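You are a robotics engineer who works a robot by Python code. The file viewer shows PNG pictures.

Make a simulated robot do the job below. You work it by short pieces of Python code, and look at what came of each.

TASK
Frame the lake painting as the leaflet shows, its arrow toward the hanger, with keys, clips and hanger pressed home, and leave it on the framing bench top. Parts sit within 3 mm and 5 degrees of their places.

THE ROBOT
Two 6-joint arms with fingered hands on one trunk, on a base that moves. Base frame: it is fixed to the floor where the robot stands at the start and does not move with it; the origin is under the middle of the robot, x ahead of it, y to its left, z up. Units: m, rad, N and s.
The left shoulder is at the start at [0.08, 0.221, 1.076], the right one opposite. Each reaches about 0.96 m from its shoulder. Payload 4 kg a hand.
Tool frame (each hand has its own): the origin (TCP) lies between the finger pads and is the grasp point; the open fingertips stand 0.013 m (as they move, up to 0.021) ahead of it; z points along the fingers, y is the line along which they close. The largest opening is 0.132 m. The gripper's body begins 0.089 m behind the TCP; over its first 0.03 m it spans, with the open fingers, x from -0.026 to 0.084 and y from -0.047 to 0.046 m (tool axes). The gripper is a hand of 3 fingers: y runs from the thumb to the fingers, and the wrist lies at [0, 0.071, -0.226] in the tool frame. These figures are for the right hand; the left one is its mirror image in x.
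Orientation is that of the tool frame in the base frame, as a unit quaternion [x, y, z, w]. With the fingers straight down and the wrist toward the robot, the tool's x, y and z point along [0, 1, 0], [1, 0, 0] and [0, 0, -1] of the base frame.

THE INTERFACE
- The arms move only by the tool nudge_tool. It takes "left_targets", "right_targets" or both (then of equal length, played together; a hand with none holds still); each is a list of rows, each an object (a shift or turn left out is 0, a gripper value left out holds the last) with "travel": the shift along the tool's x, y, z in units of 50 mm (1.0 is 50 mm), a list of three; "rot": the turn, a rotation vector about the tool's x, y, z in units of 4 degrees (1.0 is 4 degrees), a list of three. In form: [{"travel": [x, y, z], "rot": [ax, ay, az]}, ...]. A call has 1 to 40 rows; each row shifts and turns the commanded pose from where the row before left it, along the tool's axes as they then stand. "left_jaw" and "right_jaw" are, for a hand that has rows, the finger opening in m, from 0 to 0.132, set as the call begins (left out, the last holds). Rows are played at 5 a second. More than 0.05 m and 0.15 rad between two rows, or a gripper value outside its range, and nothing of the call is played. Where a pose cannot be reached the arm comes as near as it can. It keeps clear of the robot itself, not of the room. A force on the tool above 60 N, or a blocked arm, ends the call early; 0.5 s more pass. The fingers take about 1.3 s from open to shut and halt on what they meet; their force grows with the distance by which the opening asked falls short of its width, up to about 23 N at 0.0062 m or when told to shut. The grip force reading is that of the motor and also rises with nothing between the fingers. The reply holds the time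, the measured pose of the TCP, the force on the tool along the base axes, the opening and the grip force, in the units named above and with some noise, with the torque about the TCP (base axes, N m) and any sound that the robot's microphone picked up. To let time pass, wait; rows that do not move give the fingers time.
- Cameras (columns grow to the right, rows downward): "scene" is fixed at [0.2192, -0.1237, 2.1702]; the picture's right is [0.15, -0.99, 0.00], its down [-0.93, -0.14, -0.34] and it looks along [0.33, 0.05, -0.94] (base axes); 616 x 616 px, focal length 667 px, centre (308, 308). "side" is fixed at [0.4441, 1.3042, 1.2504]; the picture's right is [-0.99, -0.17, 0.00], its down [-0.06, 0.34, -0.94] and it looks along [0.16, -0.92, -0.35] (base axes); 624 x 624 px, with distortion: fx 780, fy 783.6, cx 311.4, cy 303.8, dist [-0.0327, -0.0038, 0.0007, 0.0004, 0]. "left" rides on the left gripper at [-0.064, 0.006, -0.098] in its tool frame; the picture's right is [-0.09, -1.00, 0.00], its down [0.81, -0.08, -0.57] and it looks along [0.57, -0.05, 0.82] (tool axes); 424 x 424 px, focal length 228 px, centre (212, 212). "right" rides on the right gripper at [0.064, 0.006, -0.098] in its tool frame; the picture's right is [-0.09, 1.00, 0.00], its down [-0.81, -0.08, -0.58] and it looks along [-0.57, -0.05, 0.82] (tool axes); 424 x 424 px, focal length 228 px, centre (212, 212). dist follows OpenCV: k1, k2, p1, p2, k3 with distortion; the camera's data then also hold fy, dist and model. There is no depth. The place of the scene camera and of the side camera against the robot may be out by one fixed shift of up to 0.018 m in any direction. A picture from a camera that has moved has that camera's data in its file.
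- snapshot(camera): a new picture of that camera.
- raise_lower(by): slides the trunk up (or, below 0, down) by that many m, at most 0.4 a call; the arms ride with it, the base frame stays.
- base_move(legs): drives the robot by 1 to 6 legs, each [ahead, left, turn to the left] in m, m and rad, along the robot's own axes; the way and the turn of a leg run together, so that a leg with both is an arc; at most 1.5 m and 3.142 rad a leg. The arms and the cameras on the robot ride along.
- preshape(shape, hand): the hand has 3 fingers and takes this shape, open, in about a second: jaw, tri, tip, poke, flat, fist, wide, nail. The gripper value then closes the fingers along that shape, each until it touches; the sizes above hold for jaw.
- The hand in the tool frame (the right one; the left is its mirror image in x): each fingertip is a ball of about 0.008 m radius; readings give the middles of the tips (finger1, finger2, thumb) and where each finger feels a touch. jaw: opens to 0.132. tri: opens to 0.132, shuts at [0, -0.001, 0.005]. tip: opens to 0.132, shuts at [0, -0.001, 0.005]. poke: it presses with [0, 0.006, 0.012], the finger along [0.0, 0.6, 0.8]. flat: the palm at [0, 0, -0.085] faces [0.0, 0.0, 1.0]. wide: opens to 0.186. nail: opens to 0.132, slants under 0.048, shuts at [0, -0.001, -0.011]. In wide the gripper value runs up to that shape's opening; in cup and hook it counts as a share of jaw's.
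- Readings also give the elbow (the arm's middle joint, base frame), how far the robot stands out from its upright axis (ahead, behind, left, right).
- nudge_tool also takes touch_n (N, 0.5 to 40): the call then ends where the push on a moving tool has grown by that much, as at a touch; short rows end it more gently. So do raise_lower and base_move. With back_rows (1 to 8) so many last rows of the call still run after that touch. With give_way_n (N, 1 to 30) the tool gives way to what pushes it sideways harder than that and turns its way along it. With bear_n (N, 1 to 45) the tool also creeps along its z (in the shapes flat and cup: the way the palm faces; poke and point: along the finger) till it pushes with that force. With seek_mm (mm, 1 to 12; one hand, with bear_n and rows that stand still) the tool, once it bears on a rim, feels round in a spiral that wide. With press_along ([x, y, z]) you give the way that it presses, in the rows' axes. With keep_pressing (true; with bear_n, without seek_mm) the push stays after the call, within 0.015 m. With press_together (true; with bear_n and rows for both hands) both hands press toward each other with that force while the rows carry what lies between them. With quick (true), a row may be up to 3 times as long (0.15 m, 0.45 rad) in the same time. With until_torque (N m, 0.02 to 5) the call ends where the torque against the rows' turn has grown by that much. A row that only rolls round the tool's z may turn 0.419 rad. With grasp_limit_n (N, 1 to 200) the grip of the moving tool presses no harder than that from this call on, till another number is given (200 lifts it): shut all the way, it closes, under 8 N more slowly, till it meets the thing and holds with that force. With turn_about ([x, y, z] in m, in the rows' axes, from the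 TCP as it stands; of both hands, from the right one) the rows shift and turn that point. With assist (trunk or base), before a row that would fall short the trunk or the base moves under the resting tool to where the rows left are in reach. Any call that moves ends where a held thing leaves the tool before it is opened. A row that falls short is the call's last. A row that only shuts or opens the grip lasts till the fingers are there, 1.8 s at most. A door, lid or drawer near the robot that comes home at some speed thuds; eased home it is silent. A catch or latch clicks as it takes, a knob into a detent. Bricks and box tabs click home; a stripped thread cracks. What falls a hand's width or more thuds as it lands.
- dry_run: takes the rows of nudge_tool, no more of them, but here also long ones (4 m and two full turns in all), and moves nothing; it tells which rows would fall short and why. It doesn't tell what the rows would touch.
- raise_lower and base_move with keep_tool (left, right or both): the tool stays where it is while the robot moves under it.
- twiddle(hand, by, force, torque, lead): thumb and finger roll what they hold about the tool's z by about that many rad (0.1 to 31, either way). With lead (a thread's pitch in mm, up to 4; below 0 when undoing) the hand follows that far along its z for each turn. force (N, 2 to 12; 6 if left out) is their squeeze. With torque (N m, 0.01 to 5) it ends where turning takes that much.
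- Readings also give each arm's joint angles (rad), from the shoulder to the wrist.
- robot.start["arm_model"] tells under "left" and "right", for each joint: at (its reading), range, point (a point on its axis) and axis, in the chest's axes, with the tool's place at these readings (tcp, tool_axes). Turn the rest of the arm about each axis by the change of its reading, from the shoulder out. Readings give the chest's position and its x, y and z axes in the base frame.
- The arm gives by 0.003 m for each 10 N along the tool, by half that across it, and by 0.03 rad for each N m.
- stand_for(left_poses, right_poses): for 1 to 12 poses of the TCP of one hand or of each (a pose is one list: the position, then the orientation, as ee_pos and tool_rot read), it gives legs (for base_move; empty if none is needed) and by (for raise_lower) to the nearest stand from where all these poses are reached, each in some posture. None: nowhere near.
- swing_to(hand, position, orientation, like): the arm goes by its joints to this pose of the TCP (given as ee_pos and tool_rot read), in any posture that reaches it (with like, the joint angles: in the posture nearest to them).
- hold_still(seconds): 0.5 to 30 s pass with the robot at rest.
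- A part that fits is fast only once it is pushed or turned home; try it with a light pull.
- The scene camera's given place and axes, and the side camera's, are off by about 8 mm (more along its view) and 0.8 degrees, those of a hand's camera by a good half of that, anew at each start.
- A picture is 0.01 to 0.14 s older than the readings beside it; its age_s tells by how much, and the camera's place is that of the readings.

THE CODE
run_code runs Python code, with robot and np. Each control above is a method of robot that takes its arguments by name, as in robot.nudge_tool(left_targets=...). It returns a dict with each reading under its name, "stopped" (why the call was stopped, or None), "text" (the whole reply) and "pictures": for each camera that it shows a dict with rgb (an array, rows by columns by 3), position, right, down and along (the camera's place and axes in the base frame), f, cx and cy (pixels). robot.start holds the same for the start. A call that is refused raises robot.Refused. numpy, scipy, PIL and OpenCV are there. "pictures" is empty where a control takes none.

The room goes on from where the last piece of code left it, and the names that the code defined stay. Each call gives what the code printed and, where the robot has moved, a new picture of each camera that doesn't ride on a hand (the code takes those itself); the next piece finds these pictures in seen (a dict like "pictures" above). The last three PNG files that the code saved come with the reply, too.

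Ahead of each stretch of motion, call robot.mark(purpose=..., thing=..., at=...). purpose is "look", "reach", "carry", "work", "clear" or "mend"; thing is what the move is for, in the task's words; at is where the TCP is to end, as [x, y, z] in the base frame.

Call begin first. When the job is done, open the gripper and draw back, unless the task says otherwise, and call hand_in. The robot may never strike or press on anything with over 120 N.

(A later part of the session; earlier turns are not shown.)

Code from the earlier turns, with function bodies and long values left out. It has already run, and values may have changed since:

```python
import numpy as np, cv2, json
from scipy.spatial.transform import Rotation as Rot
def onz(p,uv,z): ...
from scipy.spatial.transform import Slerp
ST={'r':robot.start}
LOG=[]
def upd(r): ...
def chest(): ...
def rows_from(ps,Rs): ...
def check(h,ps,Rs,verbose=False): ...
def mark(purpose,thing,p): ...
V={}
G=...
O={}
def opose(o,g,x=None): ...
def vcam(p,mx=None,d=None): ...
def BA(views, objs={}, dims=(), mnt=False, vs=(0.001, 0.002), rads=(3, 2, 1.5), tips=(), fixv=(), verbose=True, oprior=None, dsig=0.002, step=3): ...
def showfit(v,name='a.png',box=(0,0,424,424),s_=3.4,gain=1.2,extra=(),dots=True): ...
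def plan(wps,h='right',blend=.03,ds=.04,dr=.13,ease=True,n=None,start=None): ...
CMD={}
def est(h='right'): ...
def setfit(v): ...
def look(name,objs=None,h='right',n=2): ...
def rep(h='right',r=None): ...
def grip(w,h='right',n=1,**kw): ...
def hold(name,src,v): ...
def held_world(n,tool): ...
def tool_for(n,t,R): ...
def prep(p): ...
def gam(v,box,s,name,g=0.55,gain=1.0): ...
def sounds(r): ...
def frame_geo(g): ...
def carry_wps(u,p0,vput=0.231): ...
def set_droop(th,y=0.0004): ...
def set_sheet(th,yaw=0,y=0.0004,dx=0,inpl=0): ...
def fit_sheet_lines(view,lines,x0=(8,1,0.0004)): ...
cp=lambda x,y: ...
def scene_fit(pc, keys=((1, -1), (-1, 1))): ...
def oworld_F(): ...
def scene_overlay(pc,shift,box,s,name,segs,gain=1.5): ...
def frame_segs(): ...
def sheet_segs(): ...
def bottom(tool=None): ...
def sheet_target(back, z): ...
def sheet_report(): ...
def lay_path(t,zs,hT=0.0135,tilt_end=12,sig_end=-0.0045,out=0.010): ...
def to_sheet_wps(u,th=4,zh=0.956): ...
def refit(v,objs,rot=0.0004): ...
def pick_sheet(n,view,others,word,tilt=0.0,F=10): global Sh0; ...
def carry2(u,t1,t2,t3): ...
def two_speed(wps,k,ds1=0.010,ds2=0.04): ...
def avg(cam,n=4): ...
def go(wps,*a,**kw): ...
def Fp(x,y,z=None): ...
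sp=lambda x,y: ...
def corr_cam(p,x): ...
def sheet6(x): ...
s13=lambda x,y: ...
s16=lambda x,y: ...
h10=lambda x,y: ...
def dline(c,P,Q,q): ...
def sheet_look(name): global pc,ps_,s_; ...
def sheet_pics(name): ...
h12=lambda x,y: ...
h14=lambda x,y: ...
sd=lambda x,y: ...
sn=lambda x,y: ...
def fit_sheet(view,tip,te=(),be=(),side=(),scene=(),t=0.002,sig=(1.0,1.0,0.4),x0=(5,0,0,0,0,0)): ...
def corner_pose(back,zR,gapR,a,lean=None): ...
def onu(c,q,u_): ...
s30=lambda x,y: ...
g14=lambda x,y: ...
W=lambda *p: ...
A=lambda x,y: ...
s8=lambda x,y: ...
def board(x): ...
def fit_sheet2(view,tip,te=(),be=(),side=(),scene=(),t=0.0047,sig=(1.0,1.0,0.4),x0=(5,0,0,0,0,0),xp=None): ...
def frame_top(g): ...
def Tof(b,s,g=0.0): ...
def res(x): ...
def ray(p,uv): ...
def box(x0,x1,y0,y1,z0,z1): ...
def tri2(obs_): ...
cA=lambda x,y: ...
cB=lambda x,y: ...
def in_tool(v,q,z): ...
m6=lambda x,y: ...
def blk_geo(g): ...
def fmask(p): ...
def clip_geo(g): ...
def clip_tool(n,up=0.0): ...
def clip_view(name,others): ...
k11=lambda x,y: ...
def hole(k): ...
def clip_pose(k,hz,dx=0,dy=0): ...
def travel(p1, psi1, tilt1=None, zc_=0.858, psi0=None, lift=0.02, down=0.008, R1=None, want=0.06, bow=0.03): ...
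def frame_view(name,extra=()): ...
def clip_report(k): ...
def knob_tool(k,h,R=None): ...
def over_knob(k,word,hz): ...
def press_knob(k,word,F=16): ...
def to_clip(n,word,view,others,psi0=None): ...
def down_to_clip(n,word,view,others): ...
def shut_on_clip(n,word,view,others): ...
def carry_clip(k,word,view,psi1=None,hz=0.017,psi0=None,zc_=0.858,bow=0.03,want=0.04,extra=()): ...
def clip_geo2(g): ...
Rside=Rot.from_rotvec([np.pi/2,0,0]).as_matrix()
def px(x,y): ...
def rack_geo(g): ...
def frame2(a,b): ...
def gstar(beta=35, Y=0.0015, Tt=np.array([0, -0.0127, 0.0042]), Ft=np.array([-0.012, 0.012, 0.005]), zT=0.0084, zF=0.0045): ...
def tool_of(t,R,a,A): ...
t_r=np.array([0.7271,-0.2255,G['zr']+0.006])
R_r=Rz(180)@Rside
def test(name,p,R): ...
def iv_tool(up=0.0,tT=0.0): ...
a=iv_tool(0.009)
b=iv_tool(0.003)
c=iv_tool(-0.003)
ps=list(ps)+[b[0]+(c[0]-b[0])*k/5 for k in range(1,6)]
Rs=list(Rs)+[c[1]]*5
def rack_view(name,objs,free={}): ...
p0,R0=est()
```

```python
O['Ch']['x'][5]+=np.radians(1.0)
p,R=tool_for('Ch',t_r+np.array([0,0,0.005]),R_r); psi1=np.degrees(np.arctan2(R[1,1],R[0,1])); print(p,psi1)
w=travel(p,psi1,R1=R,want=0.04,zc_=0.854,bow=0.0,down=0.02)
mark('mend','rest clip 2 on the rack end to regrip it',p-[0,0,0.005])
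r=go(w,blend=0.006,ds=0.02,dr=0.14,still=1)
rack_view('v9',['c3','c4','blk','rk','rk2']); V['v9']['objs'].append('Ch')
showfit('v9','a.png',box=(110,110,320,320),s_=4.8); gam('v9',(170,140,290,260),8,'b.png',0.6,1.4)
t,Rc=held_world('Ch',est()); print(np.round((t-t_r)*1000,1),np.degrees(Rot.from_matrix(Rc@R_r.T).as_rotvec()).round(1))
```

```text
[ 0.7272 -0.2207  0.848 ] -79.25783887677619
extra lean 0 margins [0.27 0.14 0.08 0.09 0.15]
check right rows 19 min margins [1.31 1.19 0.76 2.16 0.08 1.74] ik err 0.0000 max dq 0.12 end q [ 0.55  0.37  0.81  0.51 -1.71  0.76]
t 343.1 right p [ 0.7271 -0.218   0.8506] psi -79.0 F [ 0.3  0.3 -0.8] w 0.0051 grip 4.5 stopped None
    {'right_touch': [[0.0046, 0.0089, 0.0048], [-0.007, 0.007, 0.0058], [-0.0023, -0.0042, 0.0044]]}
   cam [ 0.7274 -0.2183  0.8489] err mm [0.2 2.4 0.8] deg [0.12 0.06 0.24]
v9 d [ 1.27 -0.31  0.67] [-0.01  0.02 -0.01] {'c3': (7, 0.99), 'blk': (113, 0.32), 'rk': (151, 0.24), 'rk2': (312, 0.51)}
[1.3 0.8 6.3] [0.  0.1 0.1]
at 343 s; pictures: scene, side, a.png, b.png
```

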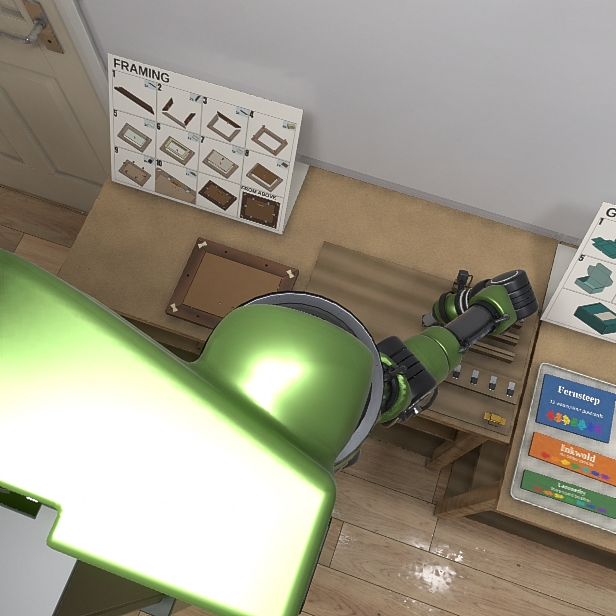

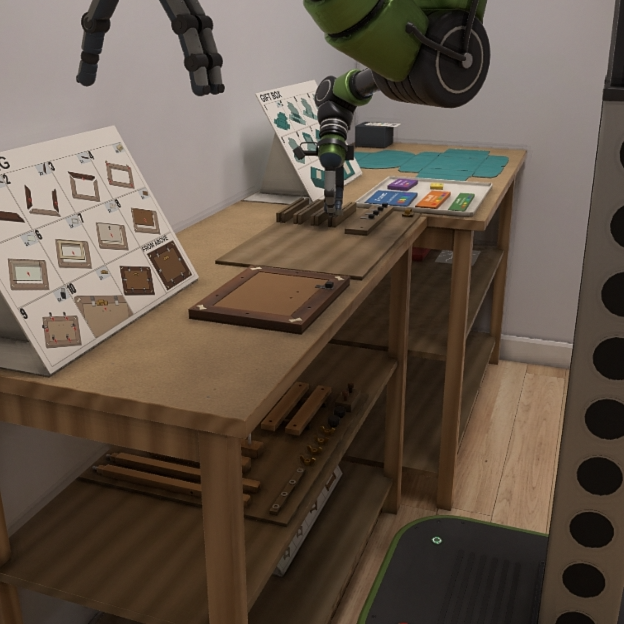

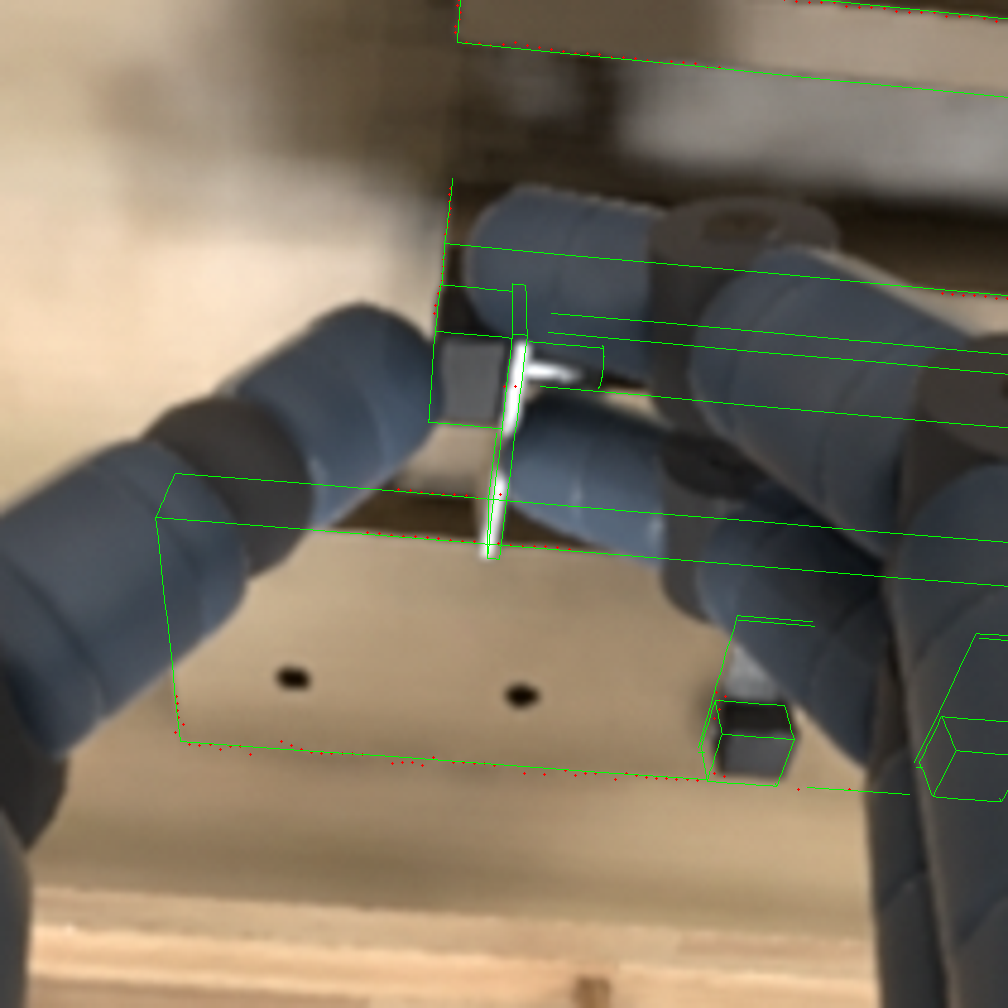

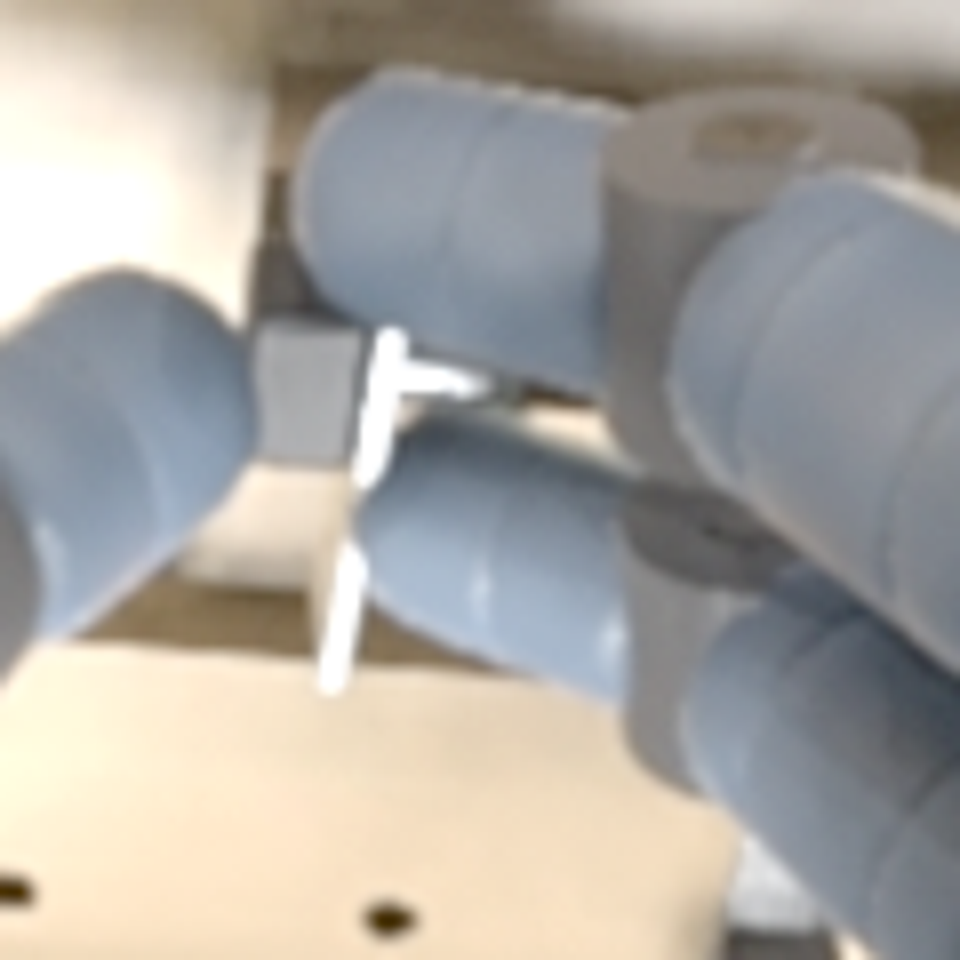

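```python
p0,R0=est(); p,R=tool_for('Ch',t_r+np.array([0.0006,0,0]),R_r)
a=p+[0,0,0.0025]; c=p-np.array([0,0,0.0025])
ps=[p0,(p0+a)/2,a]+[a+(c-a)*k/5 for k in range(1,6)]; Rs=[R0]+[R]*7
r=upd(robot.nudge_tool(right_targets=rows_from(ps,Rs),touch_n=1.0)); rep()
rack_view('v10',['c3','c4','blk','rk','rk2']); V['v10']['objs'].append('Ch')
showfit('v10','a.png',box=(150,130,290,270),s_=7); gam('v10',(170,140,290,260),8,'b.png',0.6,1.4)
t,Rc=held_world('Ch',est()); print(np.round((t-t_r)*1000,1),np.degrees(Rot.from_matrix(Rc@R_r.T).as_rotvec()).round(1))
```

```text
t 344.6 right p [ 0.7274 -0.219   0.8469] psi -79.0 F [1.3 1.1 0.4] w 0.0052 grip 4.7 stopped stopped in row 5 (right hand): the force on the tool changed by as much as was asked; the commanded pose now lies on the row's line, as far along as the tool got
    {'right_touch': [[0.005, 0.0077, 0.0048], [-0.0088, 0.0072, 0.0068], [-0.0025, -0.0042, 0.0033]], 'stopped in row 5 (right hand)': "the force on the tool changed by as much as was asked; the commanded pose now lies on the row's line, as far along as the tool got"}
v10 d [ 0.91 -1.09 -0.38] [-0.02  0.   -0.08] {'c3': (6, 0.59), 'blk': (98, 0.32), 'rk': (149, 0.23), 'rk2': (306, 0.67)}
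[ 0.6 -0.8  1.7] [ 0.  -0.   0.2]
at 345 s; pictures: scene, side, a.png, b.png
```

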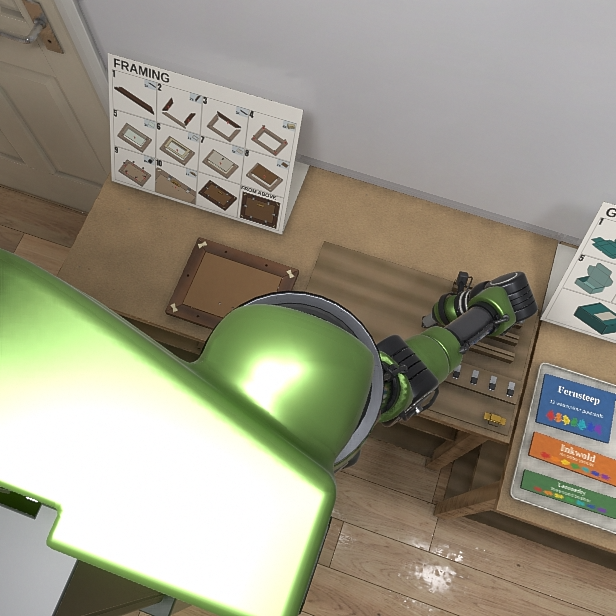

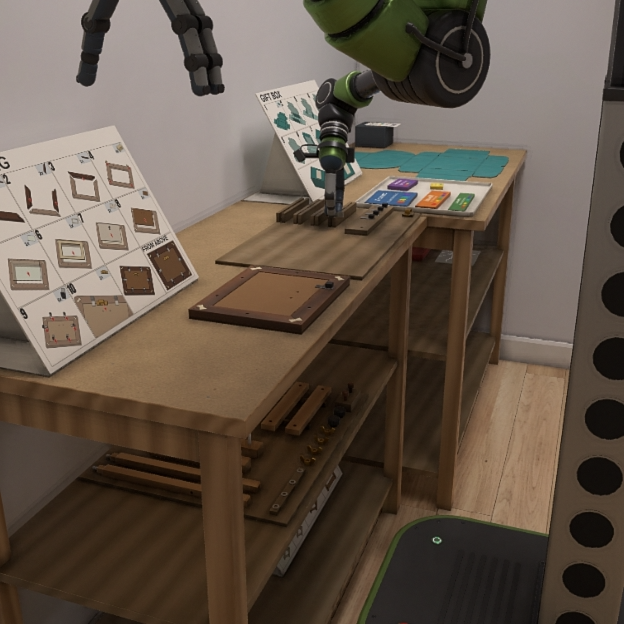

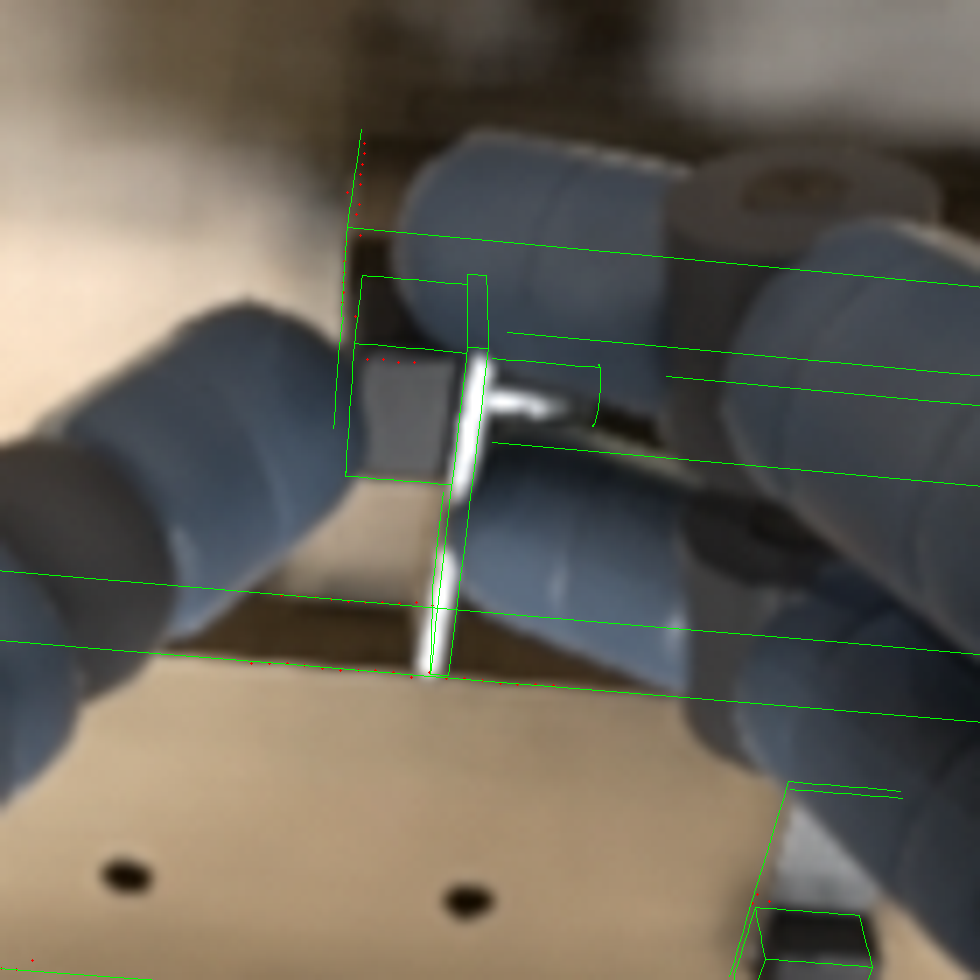

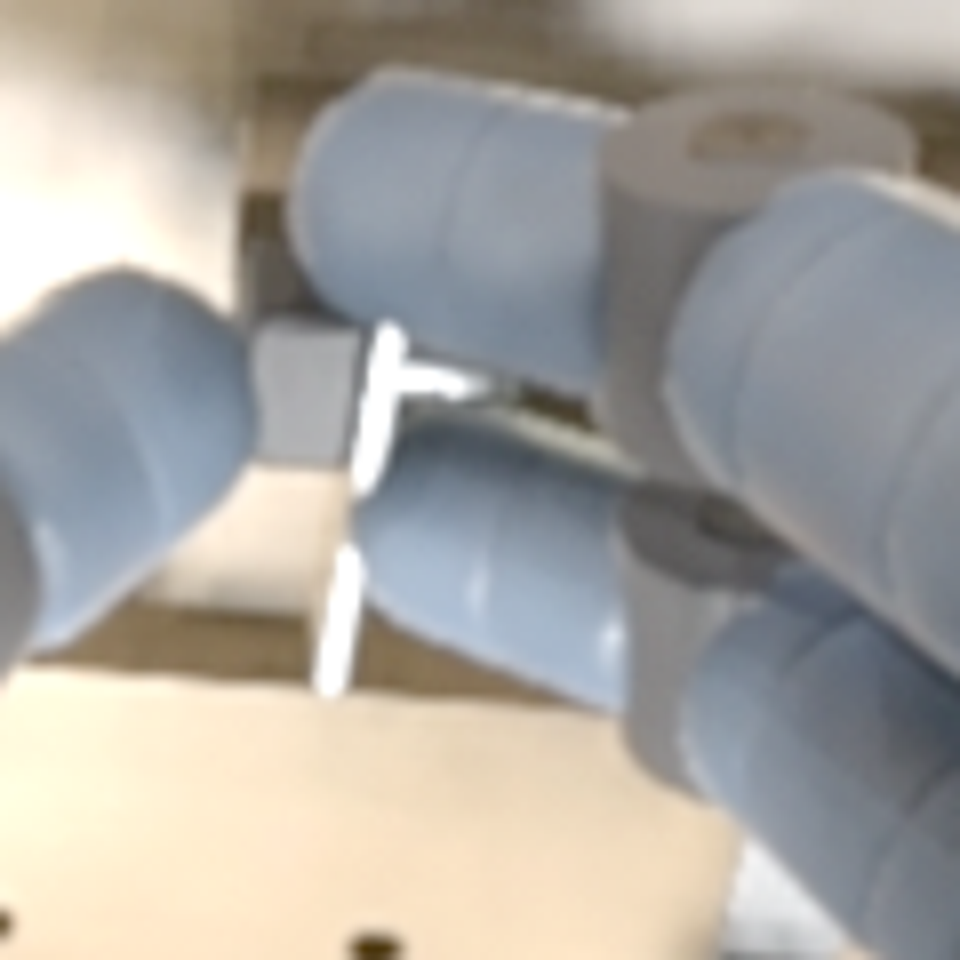

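```python
r=upd(robot.nudge_tool(right_targets=[{'travel':[0,0,0],'rot':[0,0,0]}]*3,bear_n=1.5)); rep()
rack_view('v11',['c3','c4','blk','rk','rk2']); V['v11']['objs'].append('Ch')
gam('v11',(170,140,290,260),8,'b.png',0.6,1.4)
t,Rc=held_world('Ch',est()); print(np.round((t-t_r)*1000,1),np.degrees(Rot.from_matrix(Rc@R_r.T).as_rotvec()).round(1))
```

```text
t 345.6 right p [ 0.7274 -0.22    0.8459] psi -79.0 F [0.  0.  0.9] w 0.0044 grip 4.8 stopped None
    {'right_touch': [[0.0053, 0.0077, 0.0049], [-0.0081, 0.0083, 0.0072], [-0.0027, -0.0034, 0.0044]]}
v11 d [ 0.64 -0.38 -0.52] [-0.02  0.   -0.08] {'c3': (3, 0.76), 'blk': (101, 0.24), 'rk': (149, 0.19), 'rk2': (304, 0.66)}
[ 0.7 -0.2  1.7] [-0.1 -0.1  0.2]
at 346 s; pictures: scene, side, b.png
```

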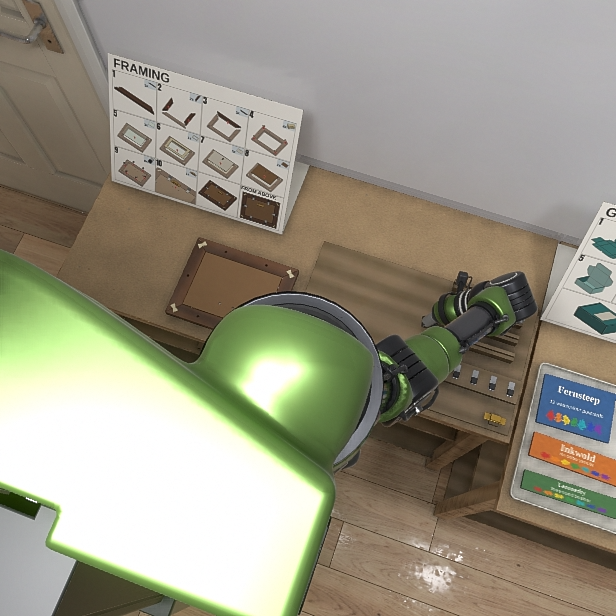

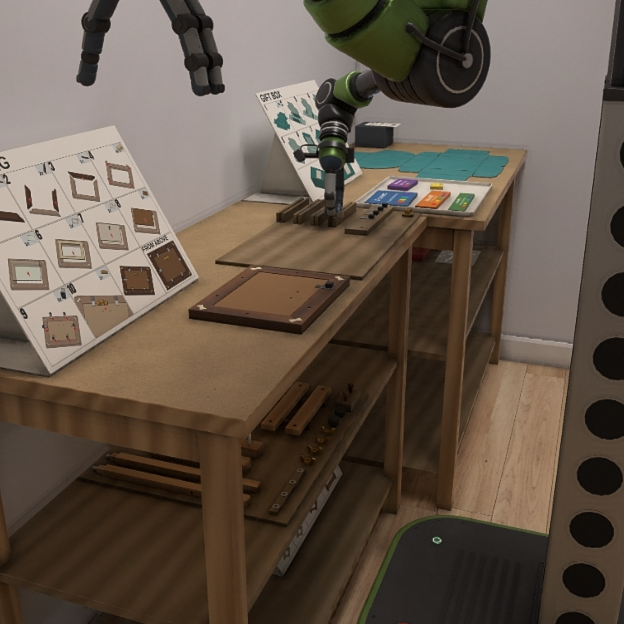

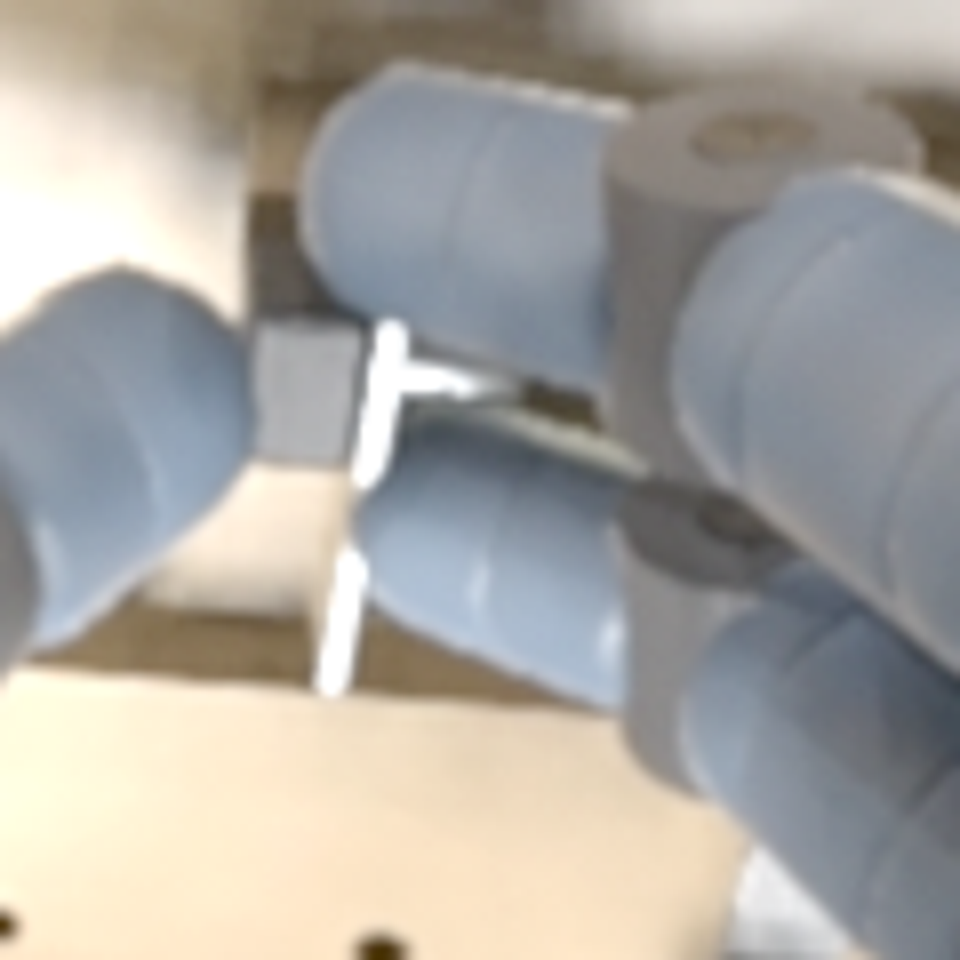

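```python
t,Rc=held_world('Ch',est())
p0,R0=est(); mark('mend','let go of clip 2 on the rack',p0+[0,0,0.018])
rows=[{'travel':[0,0,0],'rot':[0,0,0]}]*3+[{'travel':list(R0.T@np.array([0,0,s])/0.05),'rot':[0,0,0]} for s in (0.002,0.005,0.007,0.004)]
r=upd(robot.nudge_tool(right_targets=rows,right_jaw=0.018)); CMD[('right',len(LOG))]=(p0+[0,0,0.018],R0); rep(); print(sounds(r))
O['s3']=dict(t='C2',x=np.array([t[0],t[1],0.006,0,0,np.pi]),z='zr',held=False,R0=Rside)
rack_view('v12',['c3','c4','blk','rk','rk2']); V['v12']['objs'].append('s3')
showfit('v12','a.png',box=(150,130,290,270),s_=7,dots=False); gam('v12',(170,140,290,260),8,'b.png',0.6,1.4)
```

```text
t 348.1 right p [ 0.7267 -0.2195  0.8613] psi -79.0 F [ 1.  -0.2 -0.5] w 0.0192 grip 0.1 stopped None
[]
v12 d [ 0.5  -0.54 -0.52] [-0.01  0.01 -0.06] {'c3': (17, 0.35), 'blk': (110, 0.26), 'rk': (213, 0.24), 'rk2': (326, 0.59)}
at 348 s; pictures: scene, side, a.png, b.png
```

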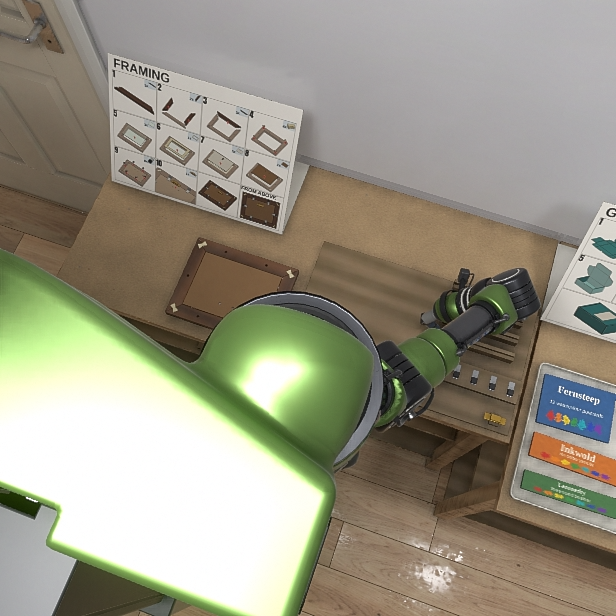

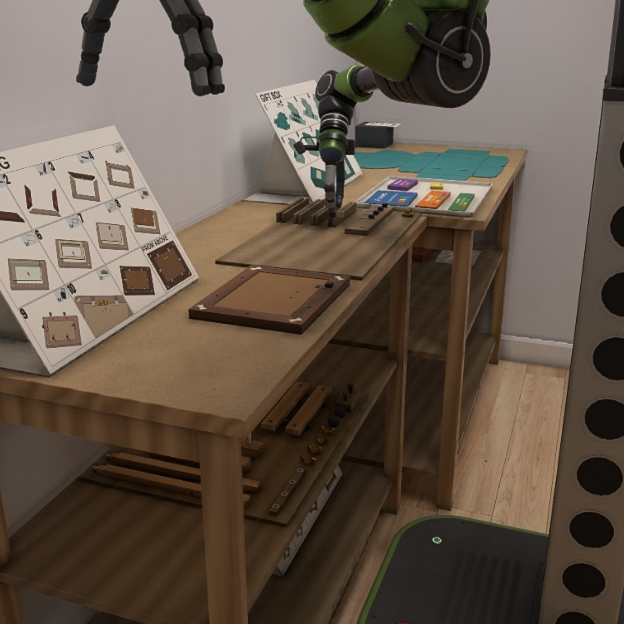

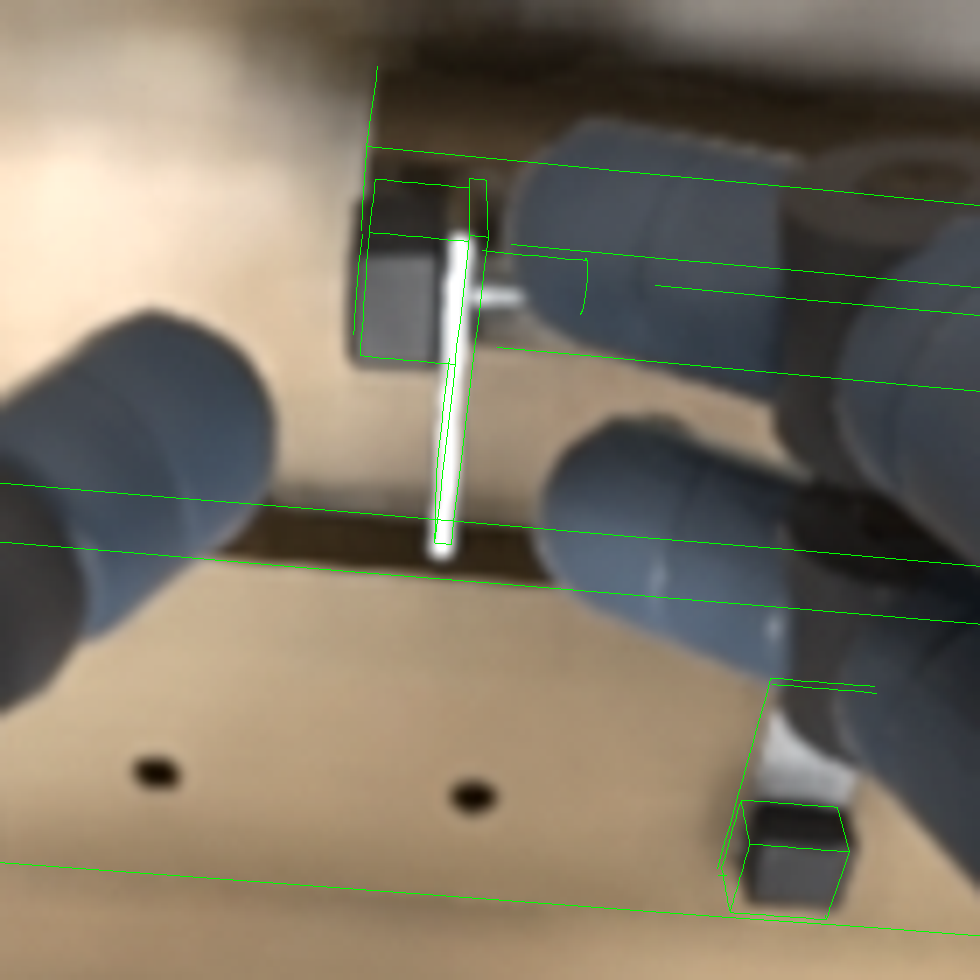

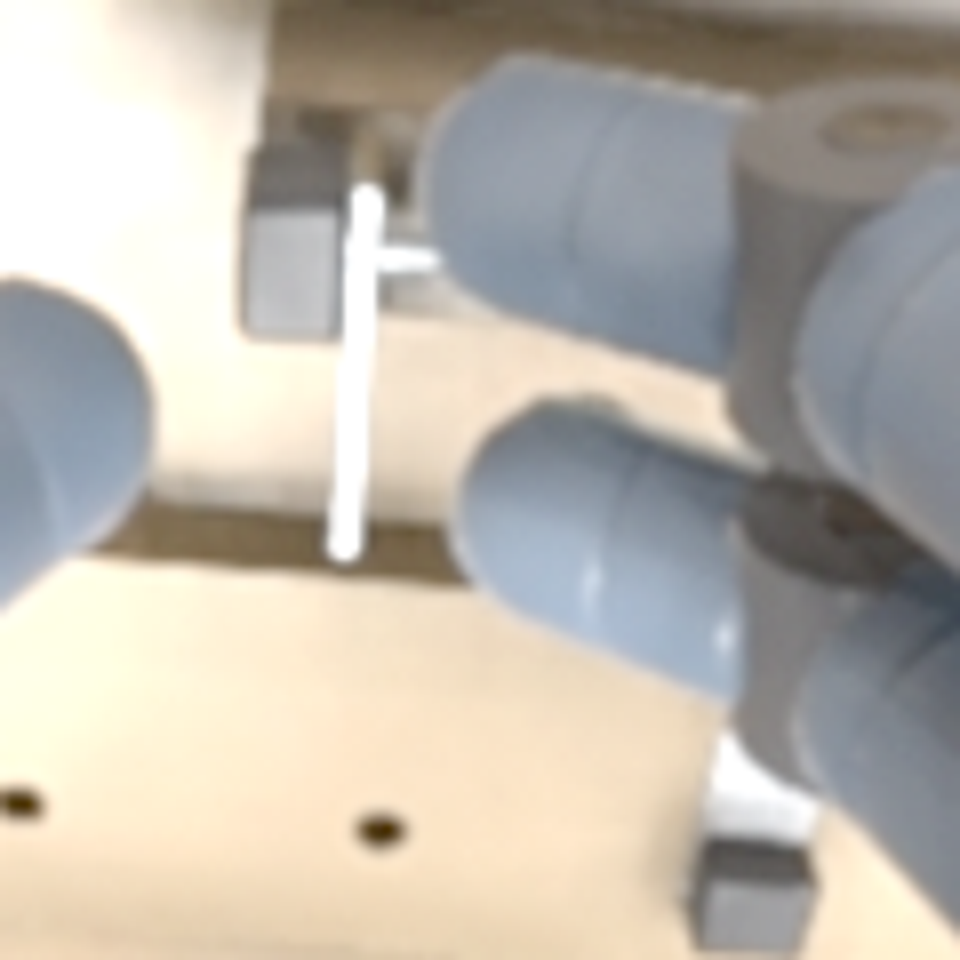

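```python
BA(['v12'],{'s3':[0,1,5]},vs=(0.001,0.0005),step=1,rads=(3,2,1.5,1.2)); setfit('v12')
showfit('v12','a.png',box=(170,140,270,240),s_=9)
def gpick(up=0.0):
    t,R=opose(O['s3'],G); a,A=gstar(zT=0.009,zF=0.0048,Y=0.0015)
    return tool_of(t+np.array([0,0,up]),R,a,A)
def tips_w(p,R,w):
    y=(w+0.0167)/2
    return np.array([p+R@np.array(x) for x in ([0.012,y-0.0003,0.005],[-0.012,y-0.0003,0.005],[0,-y-0.0003,0.0042],[0.012,y+0.0012,0.0153],[-0.012,y+0.0012,0.0153],[0,-y-0.002,0.0153])])
p0,R0=est(); p1,R1=gpick(0.038)
S_=Slerp([0,1],Rot.from_matrix([R0,R1]))
w=[(p0+[0,0,0.008],S_(0.03).as_matrix())]+[(p0+(p1-p0)*k+[0,0,0.008*(1-k)],S_(k).as_matrix()) for k in (0.25,0.5,0.75)]+[(p1,R1)]
ps,Rs=plan(w,'right',0.006,0.02,0.14,True,None,start=est()); check('right',ps,Rs)
print([round(float(tips_w(p,R,0.016)[:,2].min()),4) for p,R in zip(ps,Rs)])
t,R=opose(O['s3'],G); print(np.round((tips_w(*gpick(0),0.014)-t)@R*1000,1))
```

```text
s3 [ 726.19 -225.88    6.  ] [  0.     0.   178.94] +- [ 0.23  0.18 39.16]
v12 d [ 0.54 -0.53 -0.42] [-0.01  0.02 -0.05] {'c3': (28, 0.32), 'blk': (97, 0.21), 'rk': (177, 0.17), 'rk2': (303, 0.48), 's3': (34, 0.2)}
check right rows 15 min margins [1.31 1.5  0.55 2.17 0.09 2.21] ik err 0.0000 max dq 0.09 end q [ 0.05  0.42  0.63 -0.69 -1.89 -0.05]
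[0.8458, 0.8523, 0.8539, 0.854, 0.8539, 0.8538, 0.8536, 0.8534, 0.8531, 0.8528, 0.8524, 0.8521, 0.8518, 0.8514, 0.8512, 0.8511]
[[ -8.4 -11.7  24.5]
 [-16.1   0.8   5.5]
 [ 16.7   2.2   8.3]
 [ -9.2 -20.5  19. ]
 [-16.9  -8.    0.1]
 [ 19.   -6.6   1.6]]
at 348 s; pictures: a.png
```

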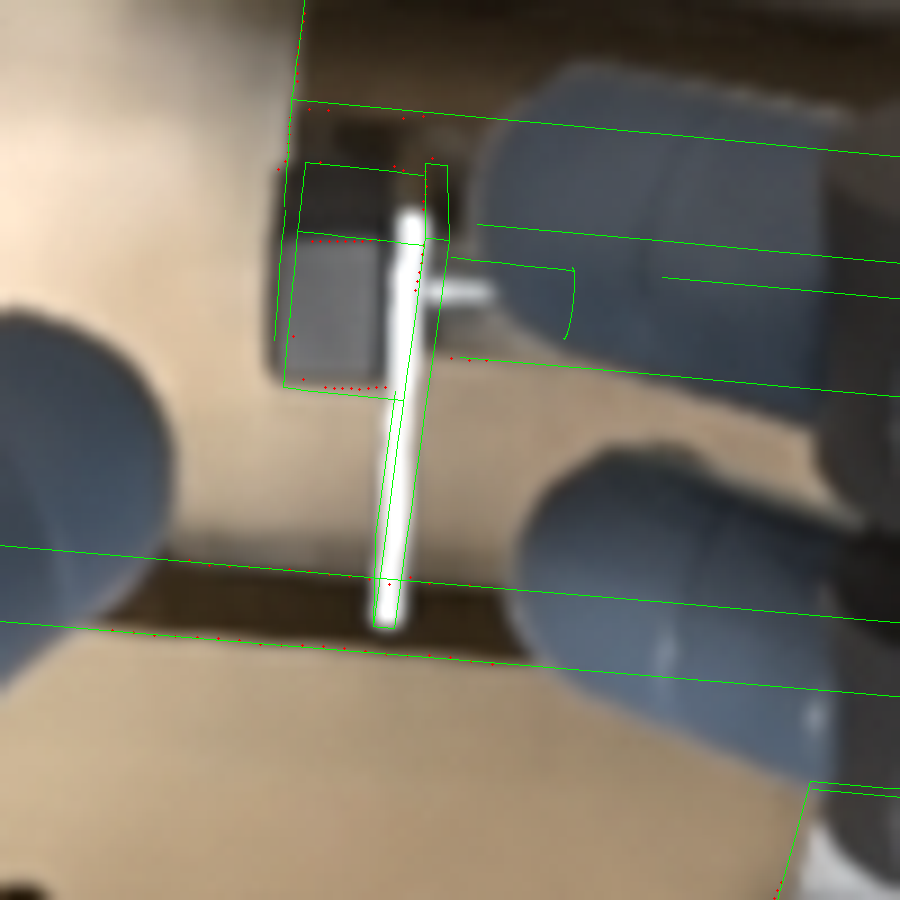

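```python
cm=vcam(V['v12']); zt_=G['zr']+0.012
A1=onz(cm,np.array([170+412/9,140+214/9]),zt_); A2=onz(cm,np.array([170+387/9,140+624/9]),zt_); d=A2-A1; print(A1,A2,np.linalg.norm(d),np.degrees(np.arctan2(d[1],d[0])))
yaw=np.arctan2(d[1],d[0])%(2*np.pi); th=d/np.linalg.norm(d); kh=np.array([th[1],-th[0],0])
o=(A1+A2)/2-th*0.00875+kh*0.00075
O['s3']['x']=np.array([o[0],o[1],0.006,0,0,yaw]); print(O['s3']['x'],np.degrees(yaw))
showfit('v12','a.png',box=(170,140,270,240),s_=9,dots=False)
def gpick(up=0.0):
    t,R=opose(O['s3'],G); a,A=gstar(zT=0.0097,zF=0.0052,Y=0.0015)
    return tool_of(t+np.array([0,0,up]),R,a,A)
p0,R0=est(); p1,R1=gpick(0.036)
S_=Slerp([0,1],Rot.from_matrix([R0,R1]))
w=[(p0+[0,0,0.006],S_(0.03).as_matrix())]+[(p0+(p1-p0)*k+[0,0,0.006*(1-k)],S_(k).as_matrix()) for k in (0.25,0.5,0.75)]+[(p1,R1)]
mark('mend','leaning pinch of clip 2 on the rack',gpick(0)[0])
r=go(w,blend=0.006,ds=0.02,dr=0.14,jaw=0.014)
e=est(); r=upd(robot.raise_lower(by=-0.02)); CMD[('right',len(LOG))]=(e[0]-[0,0,0.02],e[1]); rep(); print(chest()[0])
rack_view('v13',['c3','c4','c5','c6','blk','rk','rk2']); V['v13']['objs'].append('s3')
showfit('v13','b.png',box=(110,110,320,320),s_=4.8,dots=True); print(np.round((gpick(0)[0]-est()[0])*1000,1))
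```

```text
[ 0.734  -0.225   0.8399] [ 0.7027 -0.2264  0.8399] 0.03132000574360546 -177.40072081664013
[ 0.7271 -0.2245  0.006   0.      0.      3.187 ] 182.59927918335987
check right rows 15 min margins [1.31 1.5  0.58 2.14 0.1  2.21] ik err 0.0000 max dq 0.10 end q [ 0.04  0.39  0.68 -0.73 -1.88 -0.09]
t 351.4 right p [ 0.7247 -0.208   0.8722] psi 15.7 F [ 0.7  0.2 -0.5] w 0.014 grip 0.0 stopped None
   cam [ 0.7233 -0.2084  0.8724] err mm [-1.5  1.3  0.5] deg [ 0.26 -0.22 -0.29]
t 352.4 right p [ 0.7246 -0.2079  0.8534] psi 15.6 F [ 0.6 -0.3 -0.6] w 0.014 grip 0.1 stopped None
[0.2637 0.179  1.5501]
v13 d [ 0.61 -0.36 -0.6 ] [-0.01 -0.02 -0.11] {'c3': (16, 0.76), 'c4': (15, 0.64), 'blk': (385, 0.17), 'rk': (156, 0.22), 'rk2': (52, 0.51)}
[  0.   -1.1 -15.8]
at 352 s; pictures: scene, side, a.png, b.png
```

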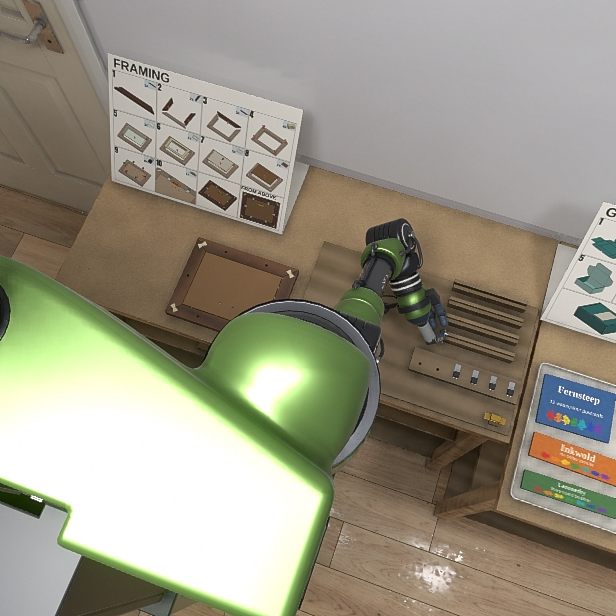

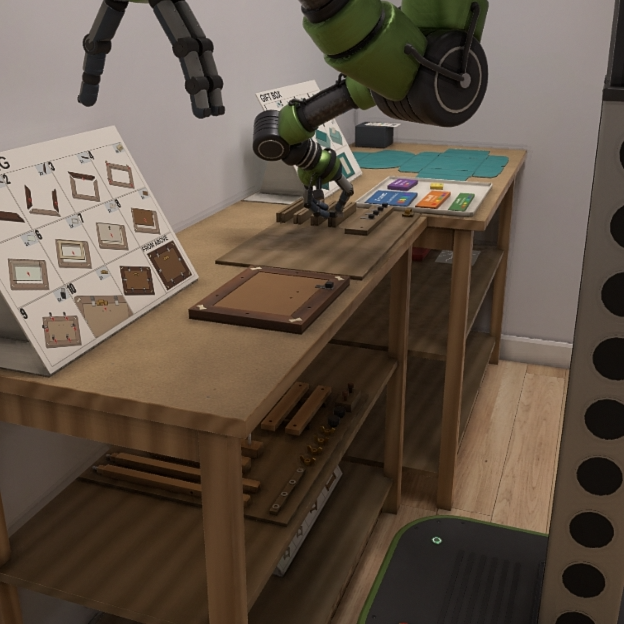

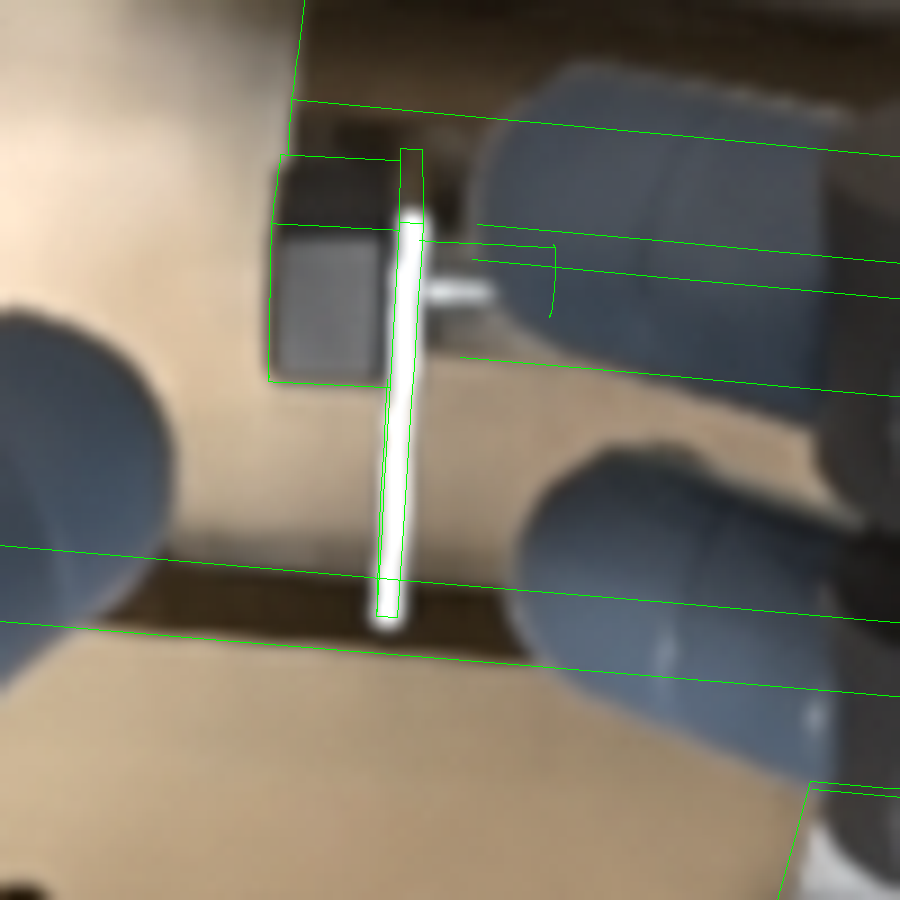

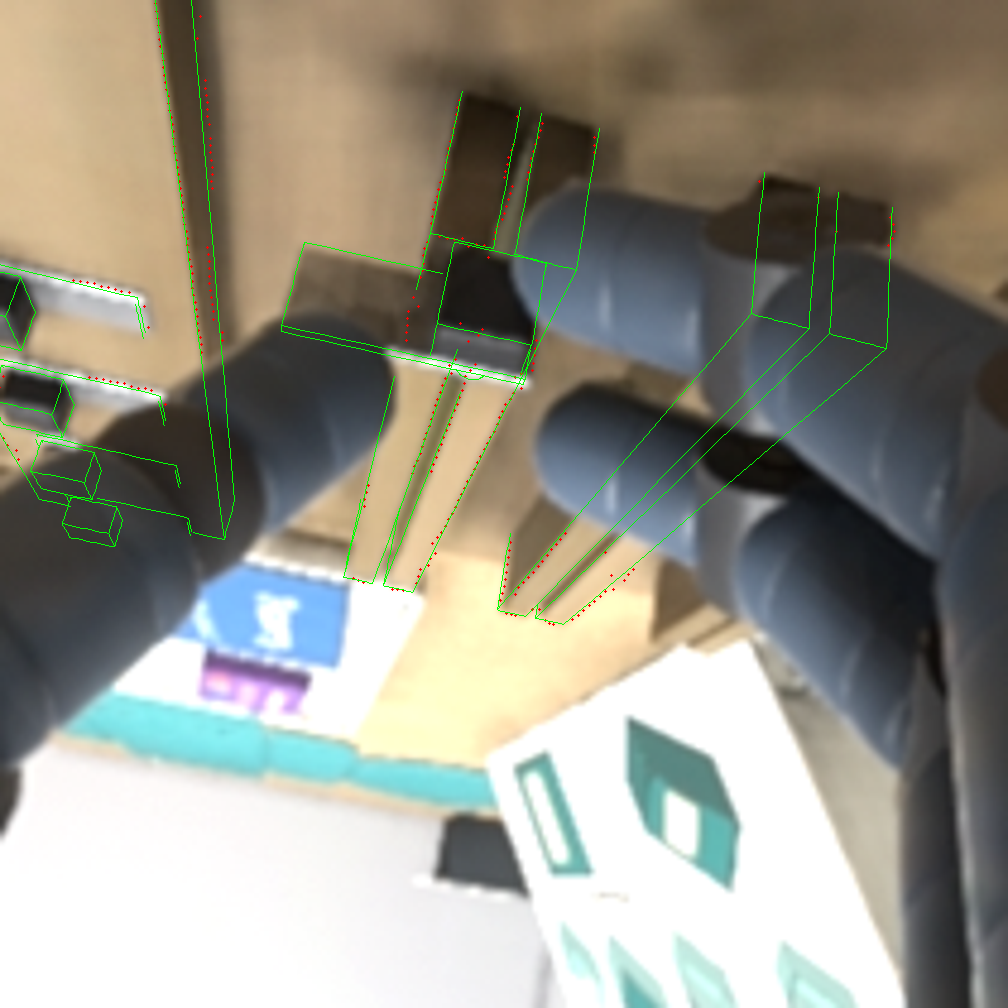

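```python
t,Rs3=opose(O['s3'],G); kh=Rs3[:,2]
a=gpick(0.008); a=(a[0]+kh*0.0015,a[1]); b=gpick(0.0005); b=(b[0]+kh*0.0004,b[1])
r=go([a,b],blend=0.003,ds=0.0025,ease=False,touch_n=2.0,still=1)
rack_view('v14',['c3','c4','c5','c6','blk','rk','rk2']); V['v14']['objs'].append('s3')
showfit('v14','a.png',box=(150,130,290,270),s_=7,dots=False); gam('v14',(150,130,290,270),7,'b.png',0.6,1.3); print(np.round((gpick(0)[0]-est()[0])*1000,1))
p,R=est(); print(np.round((tips_w(p,R,ST['r']['right_width'])-t)@Rs3*1000,1))
```

```text
check right rows 7 min margins [1.83 1.54 0.48 2.14 0.13 2.92] ik err 0.0000 max dq 0.04 end q [ 0.04  0.45  0.52 -0.71 -1.8  -0.02]
t 355.0 right p [ 0.7241 -0.2089  0.8377] psi 16.1 F [0.1 0.1 0.2] w 0.014 grip 0.0 stopped None
   cam [ 0.723  -0.209   0.8372] err mm [-1.7  0.4  0.8] deg [-0.01  0.26  0.19]
v14 d [-0.4  -0.2  -0.39] [ 0.03  0.05 -0.06] {'c3': (22, 0.93), 'c4': (8, 0.69), 'blk': (346, 0.07), 'rk': (136, 0.29), 'rk2': (60, 0.36)}
[ 1.  -0.4 -0.5]
[[ -7.6 -11.2  25.4]
 [-15.1   1.3   6.3]
 [ 17.7   2.7   9.4]
 [ -8.3 -20.1  19.9]
 [-15.9  -7.6   0.8]
 [ 20.   -6.    2.8]]
at 355 s; pictures: scene, side, a.png, b.png
```

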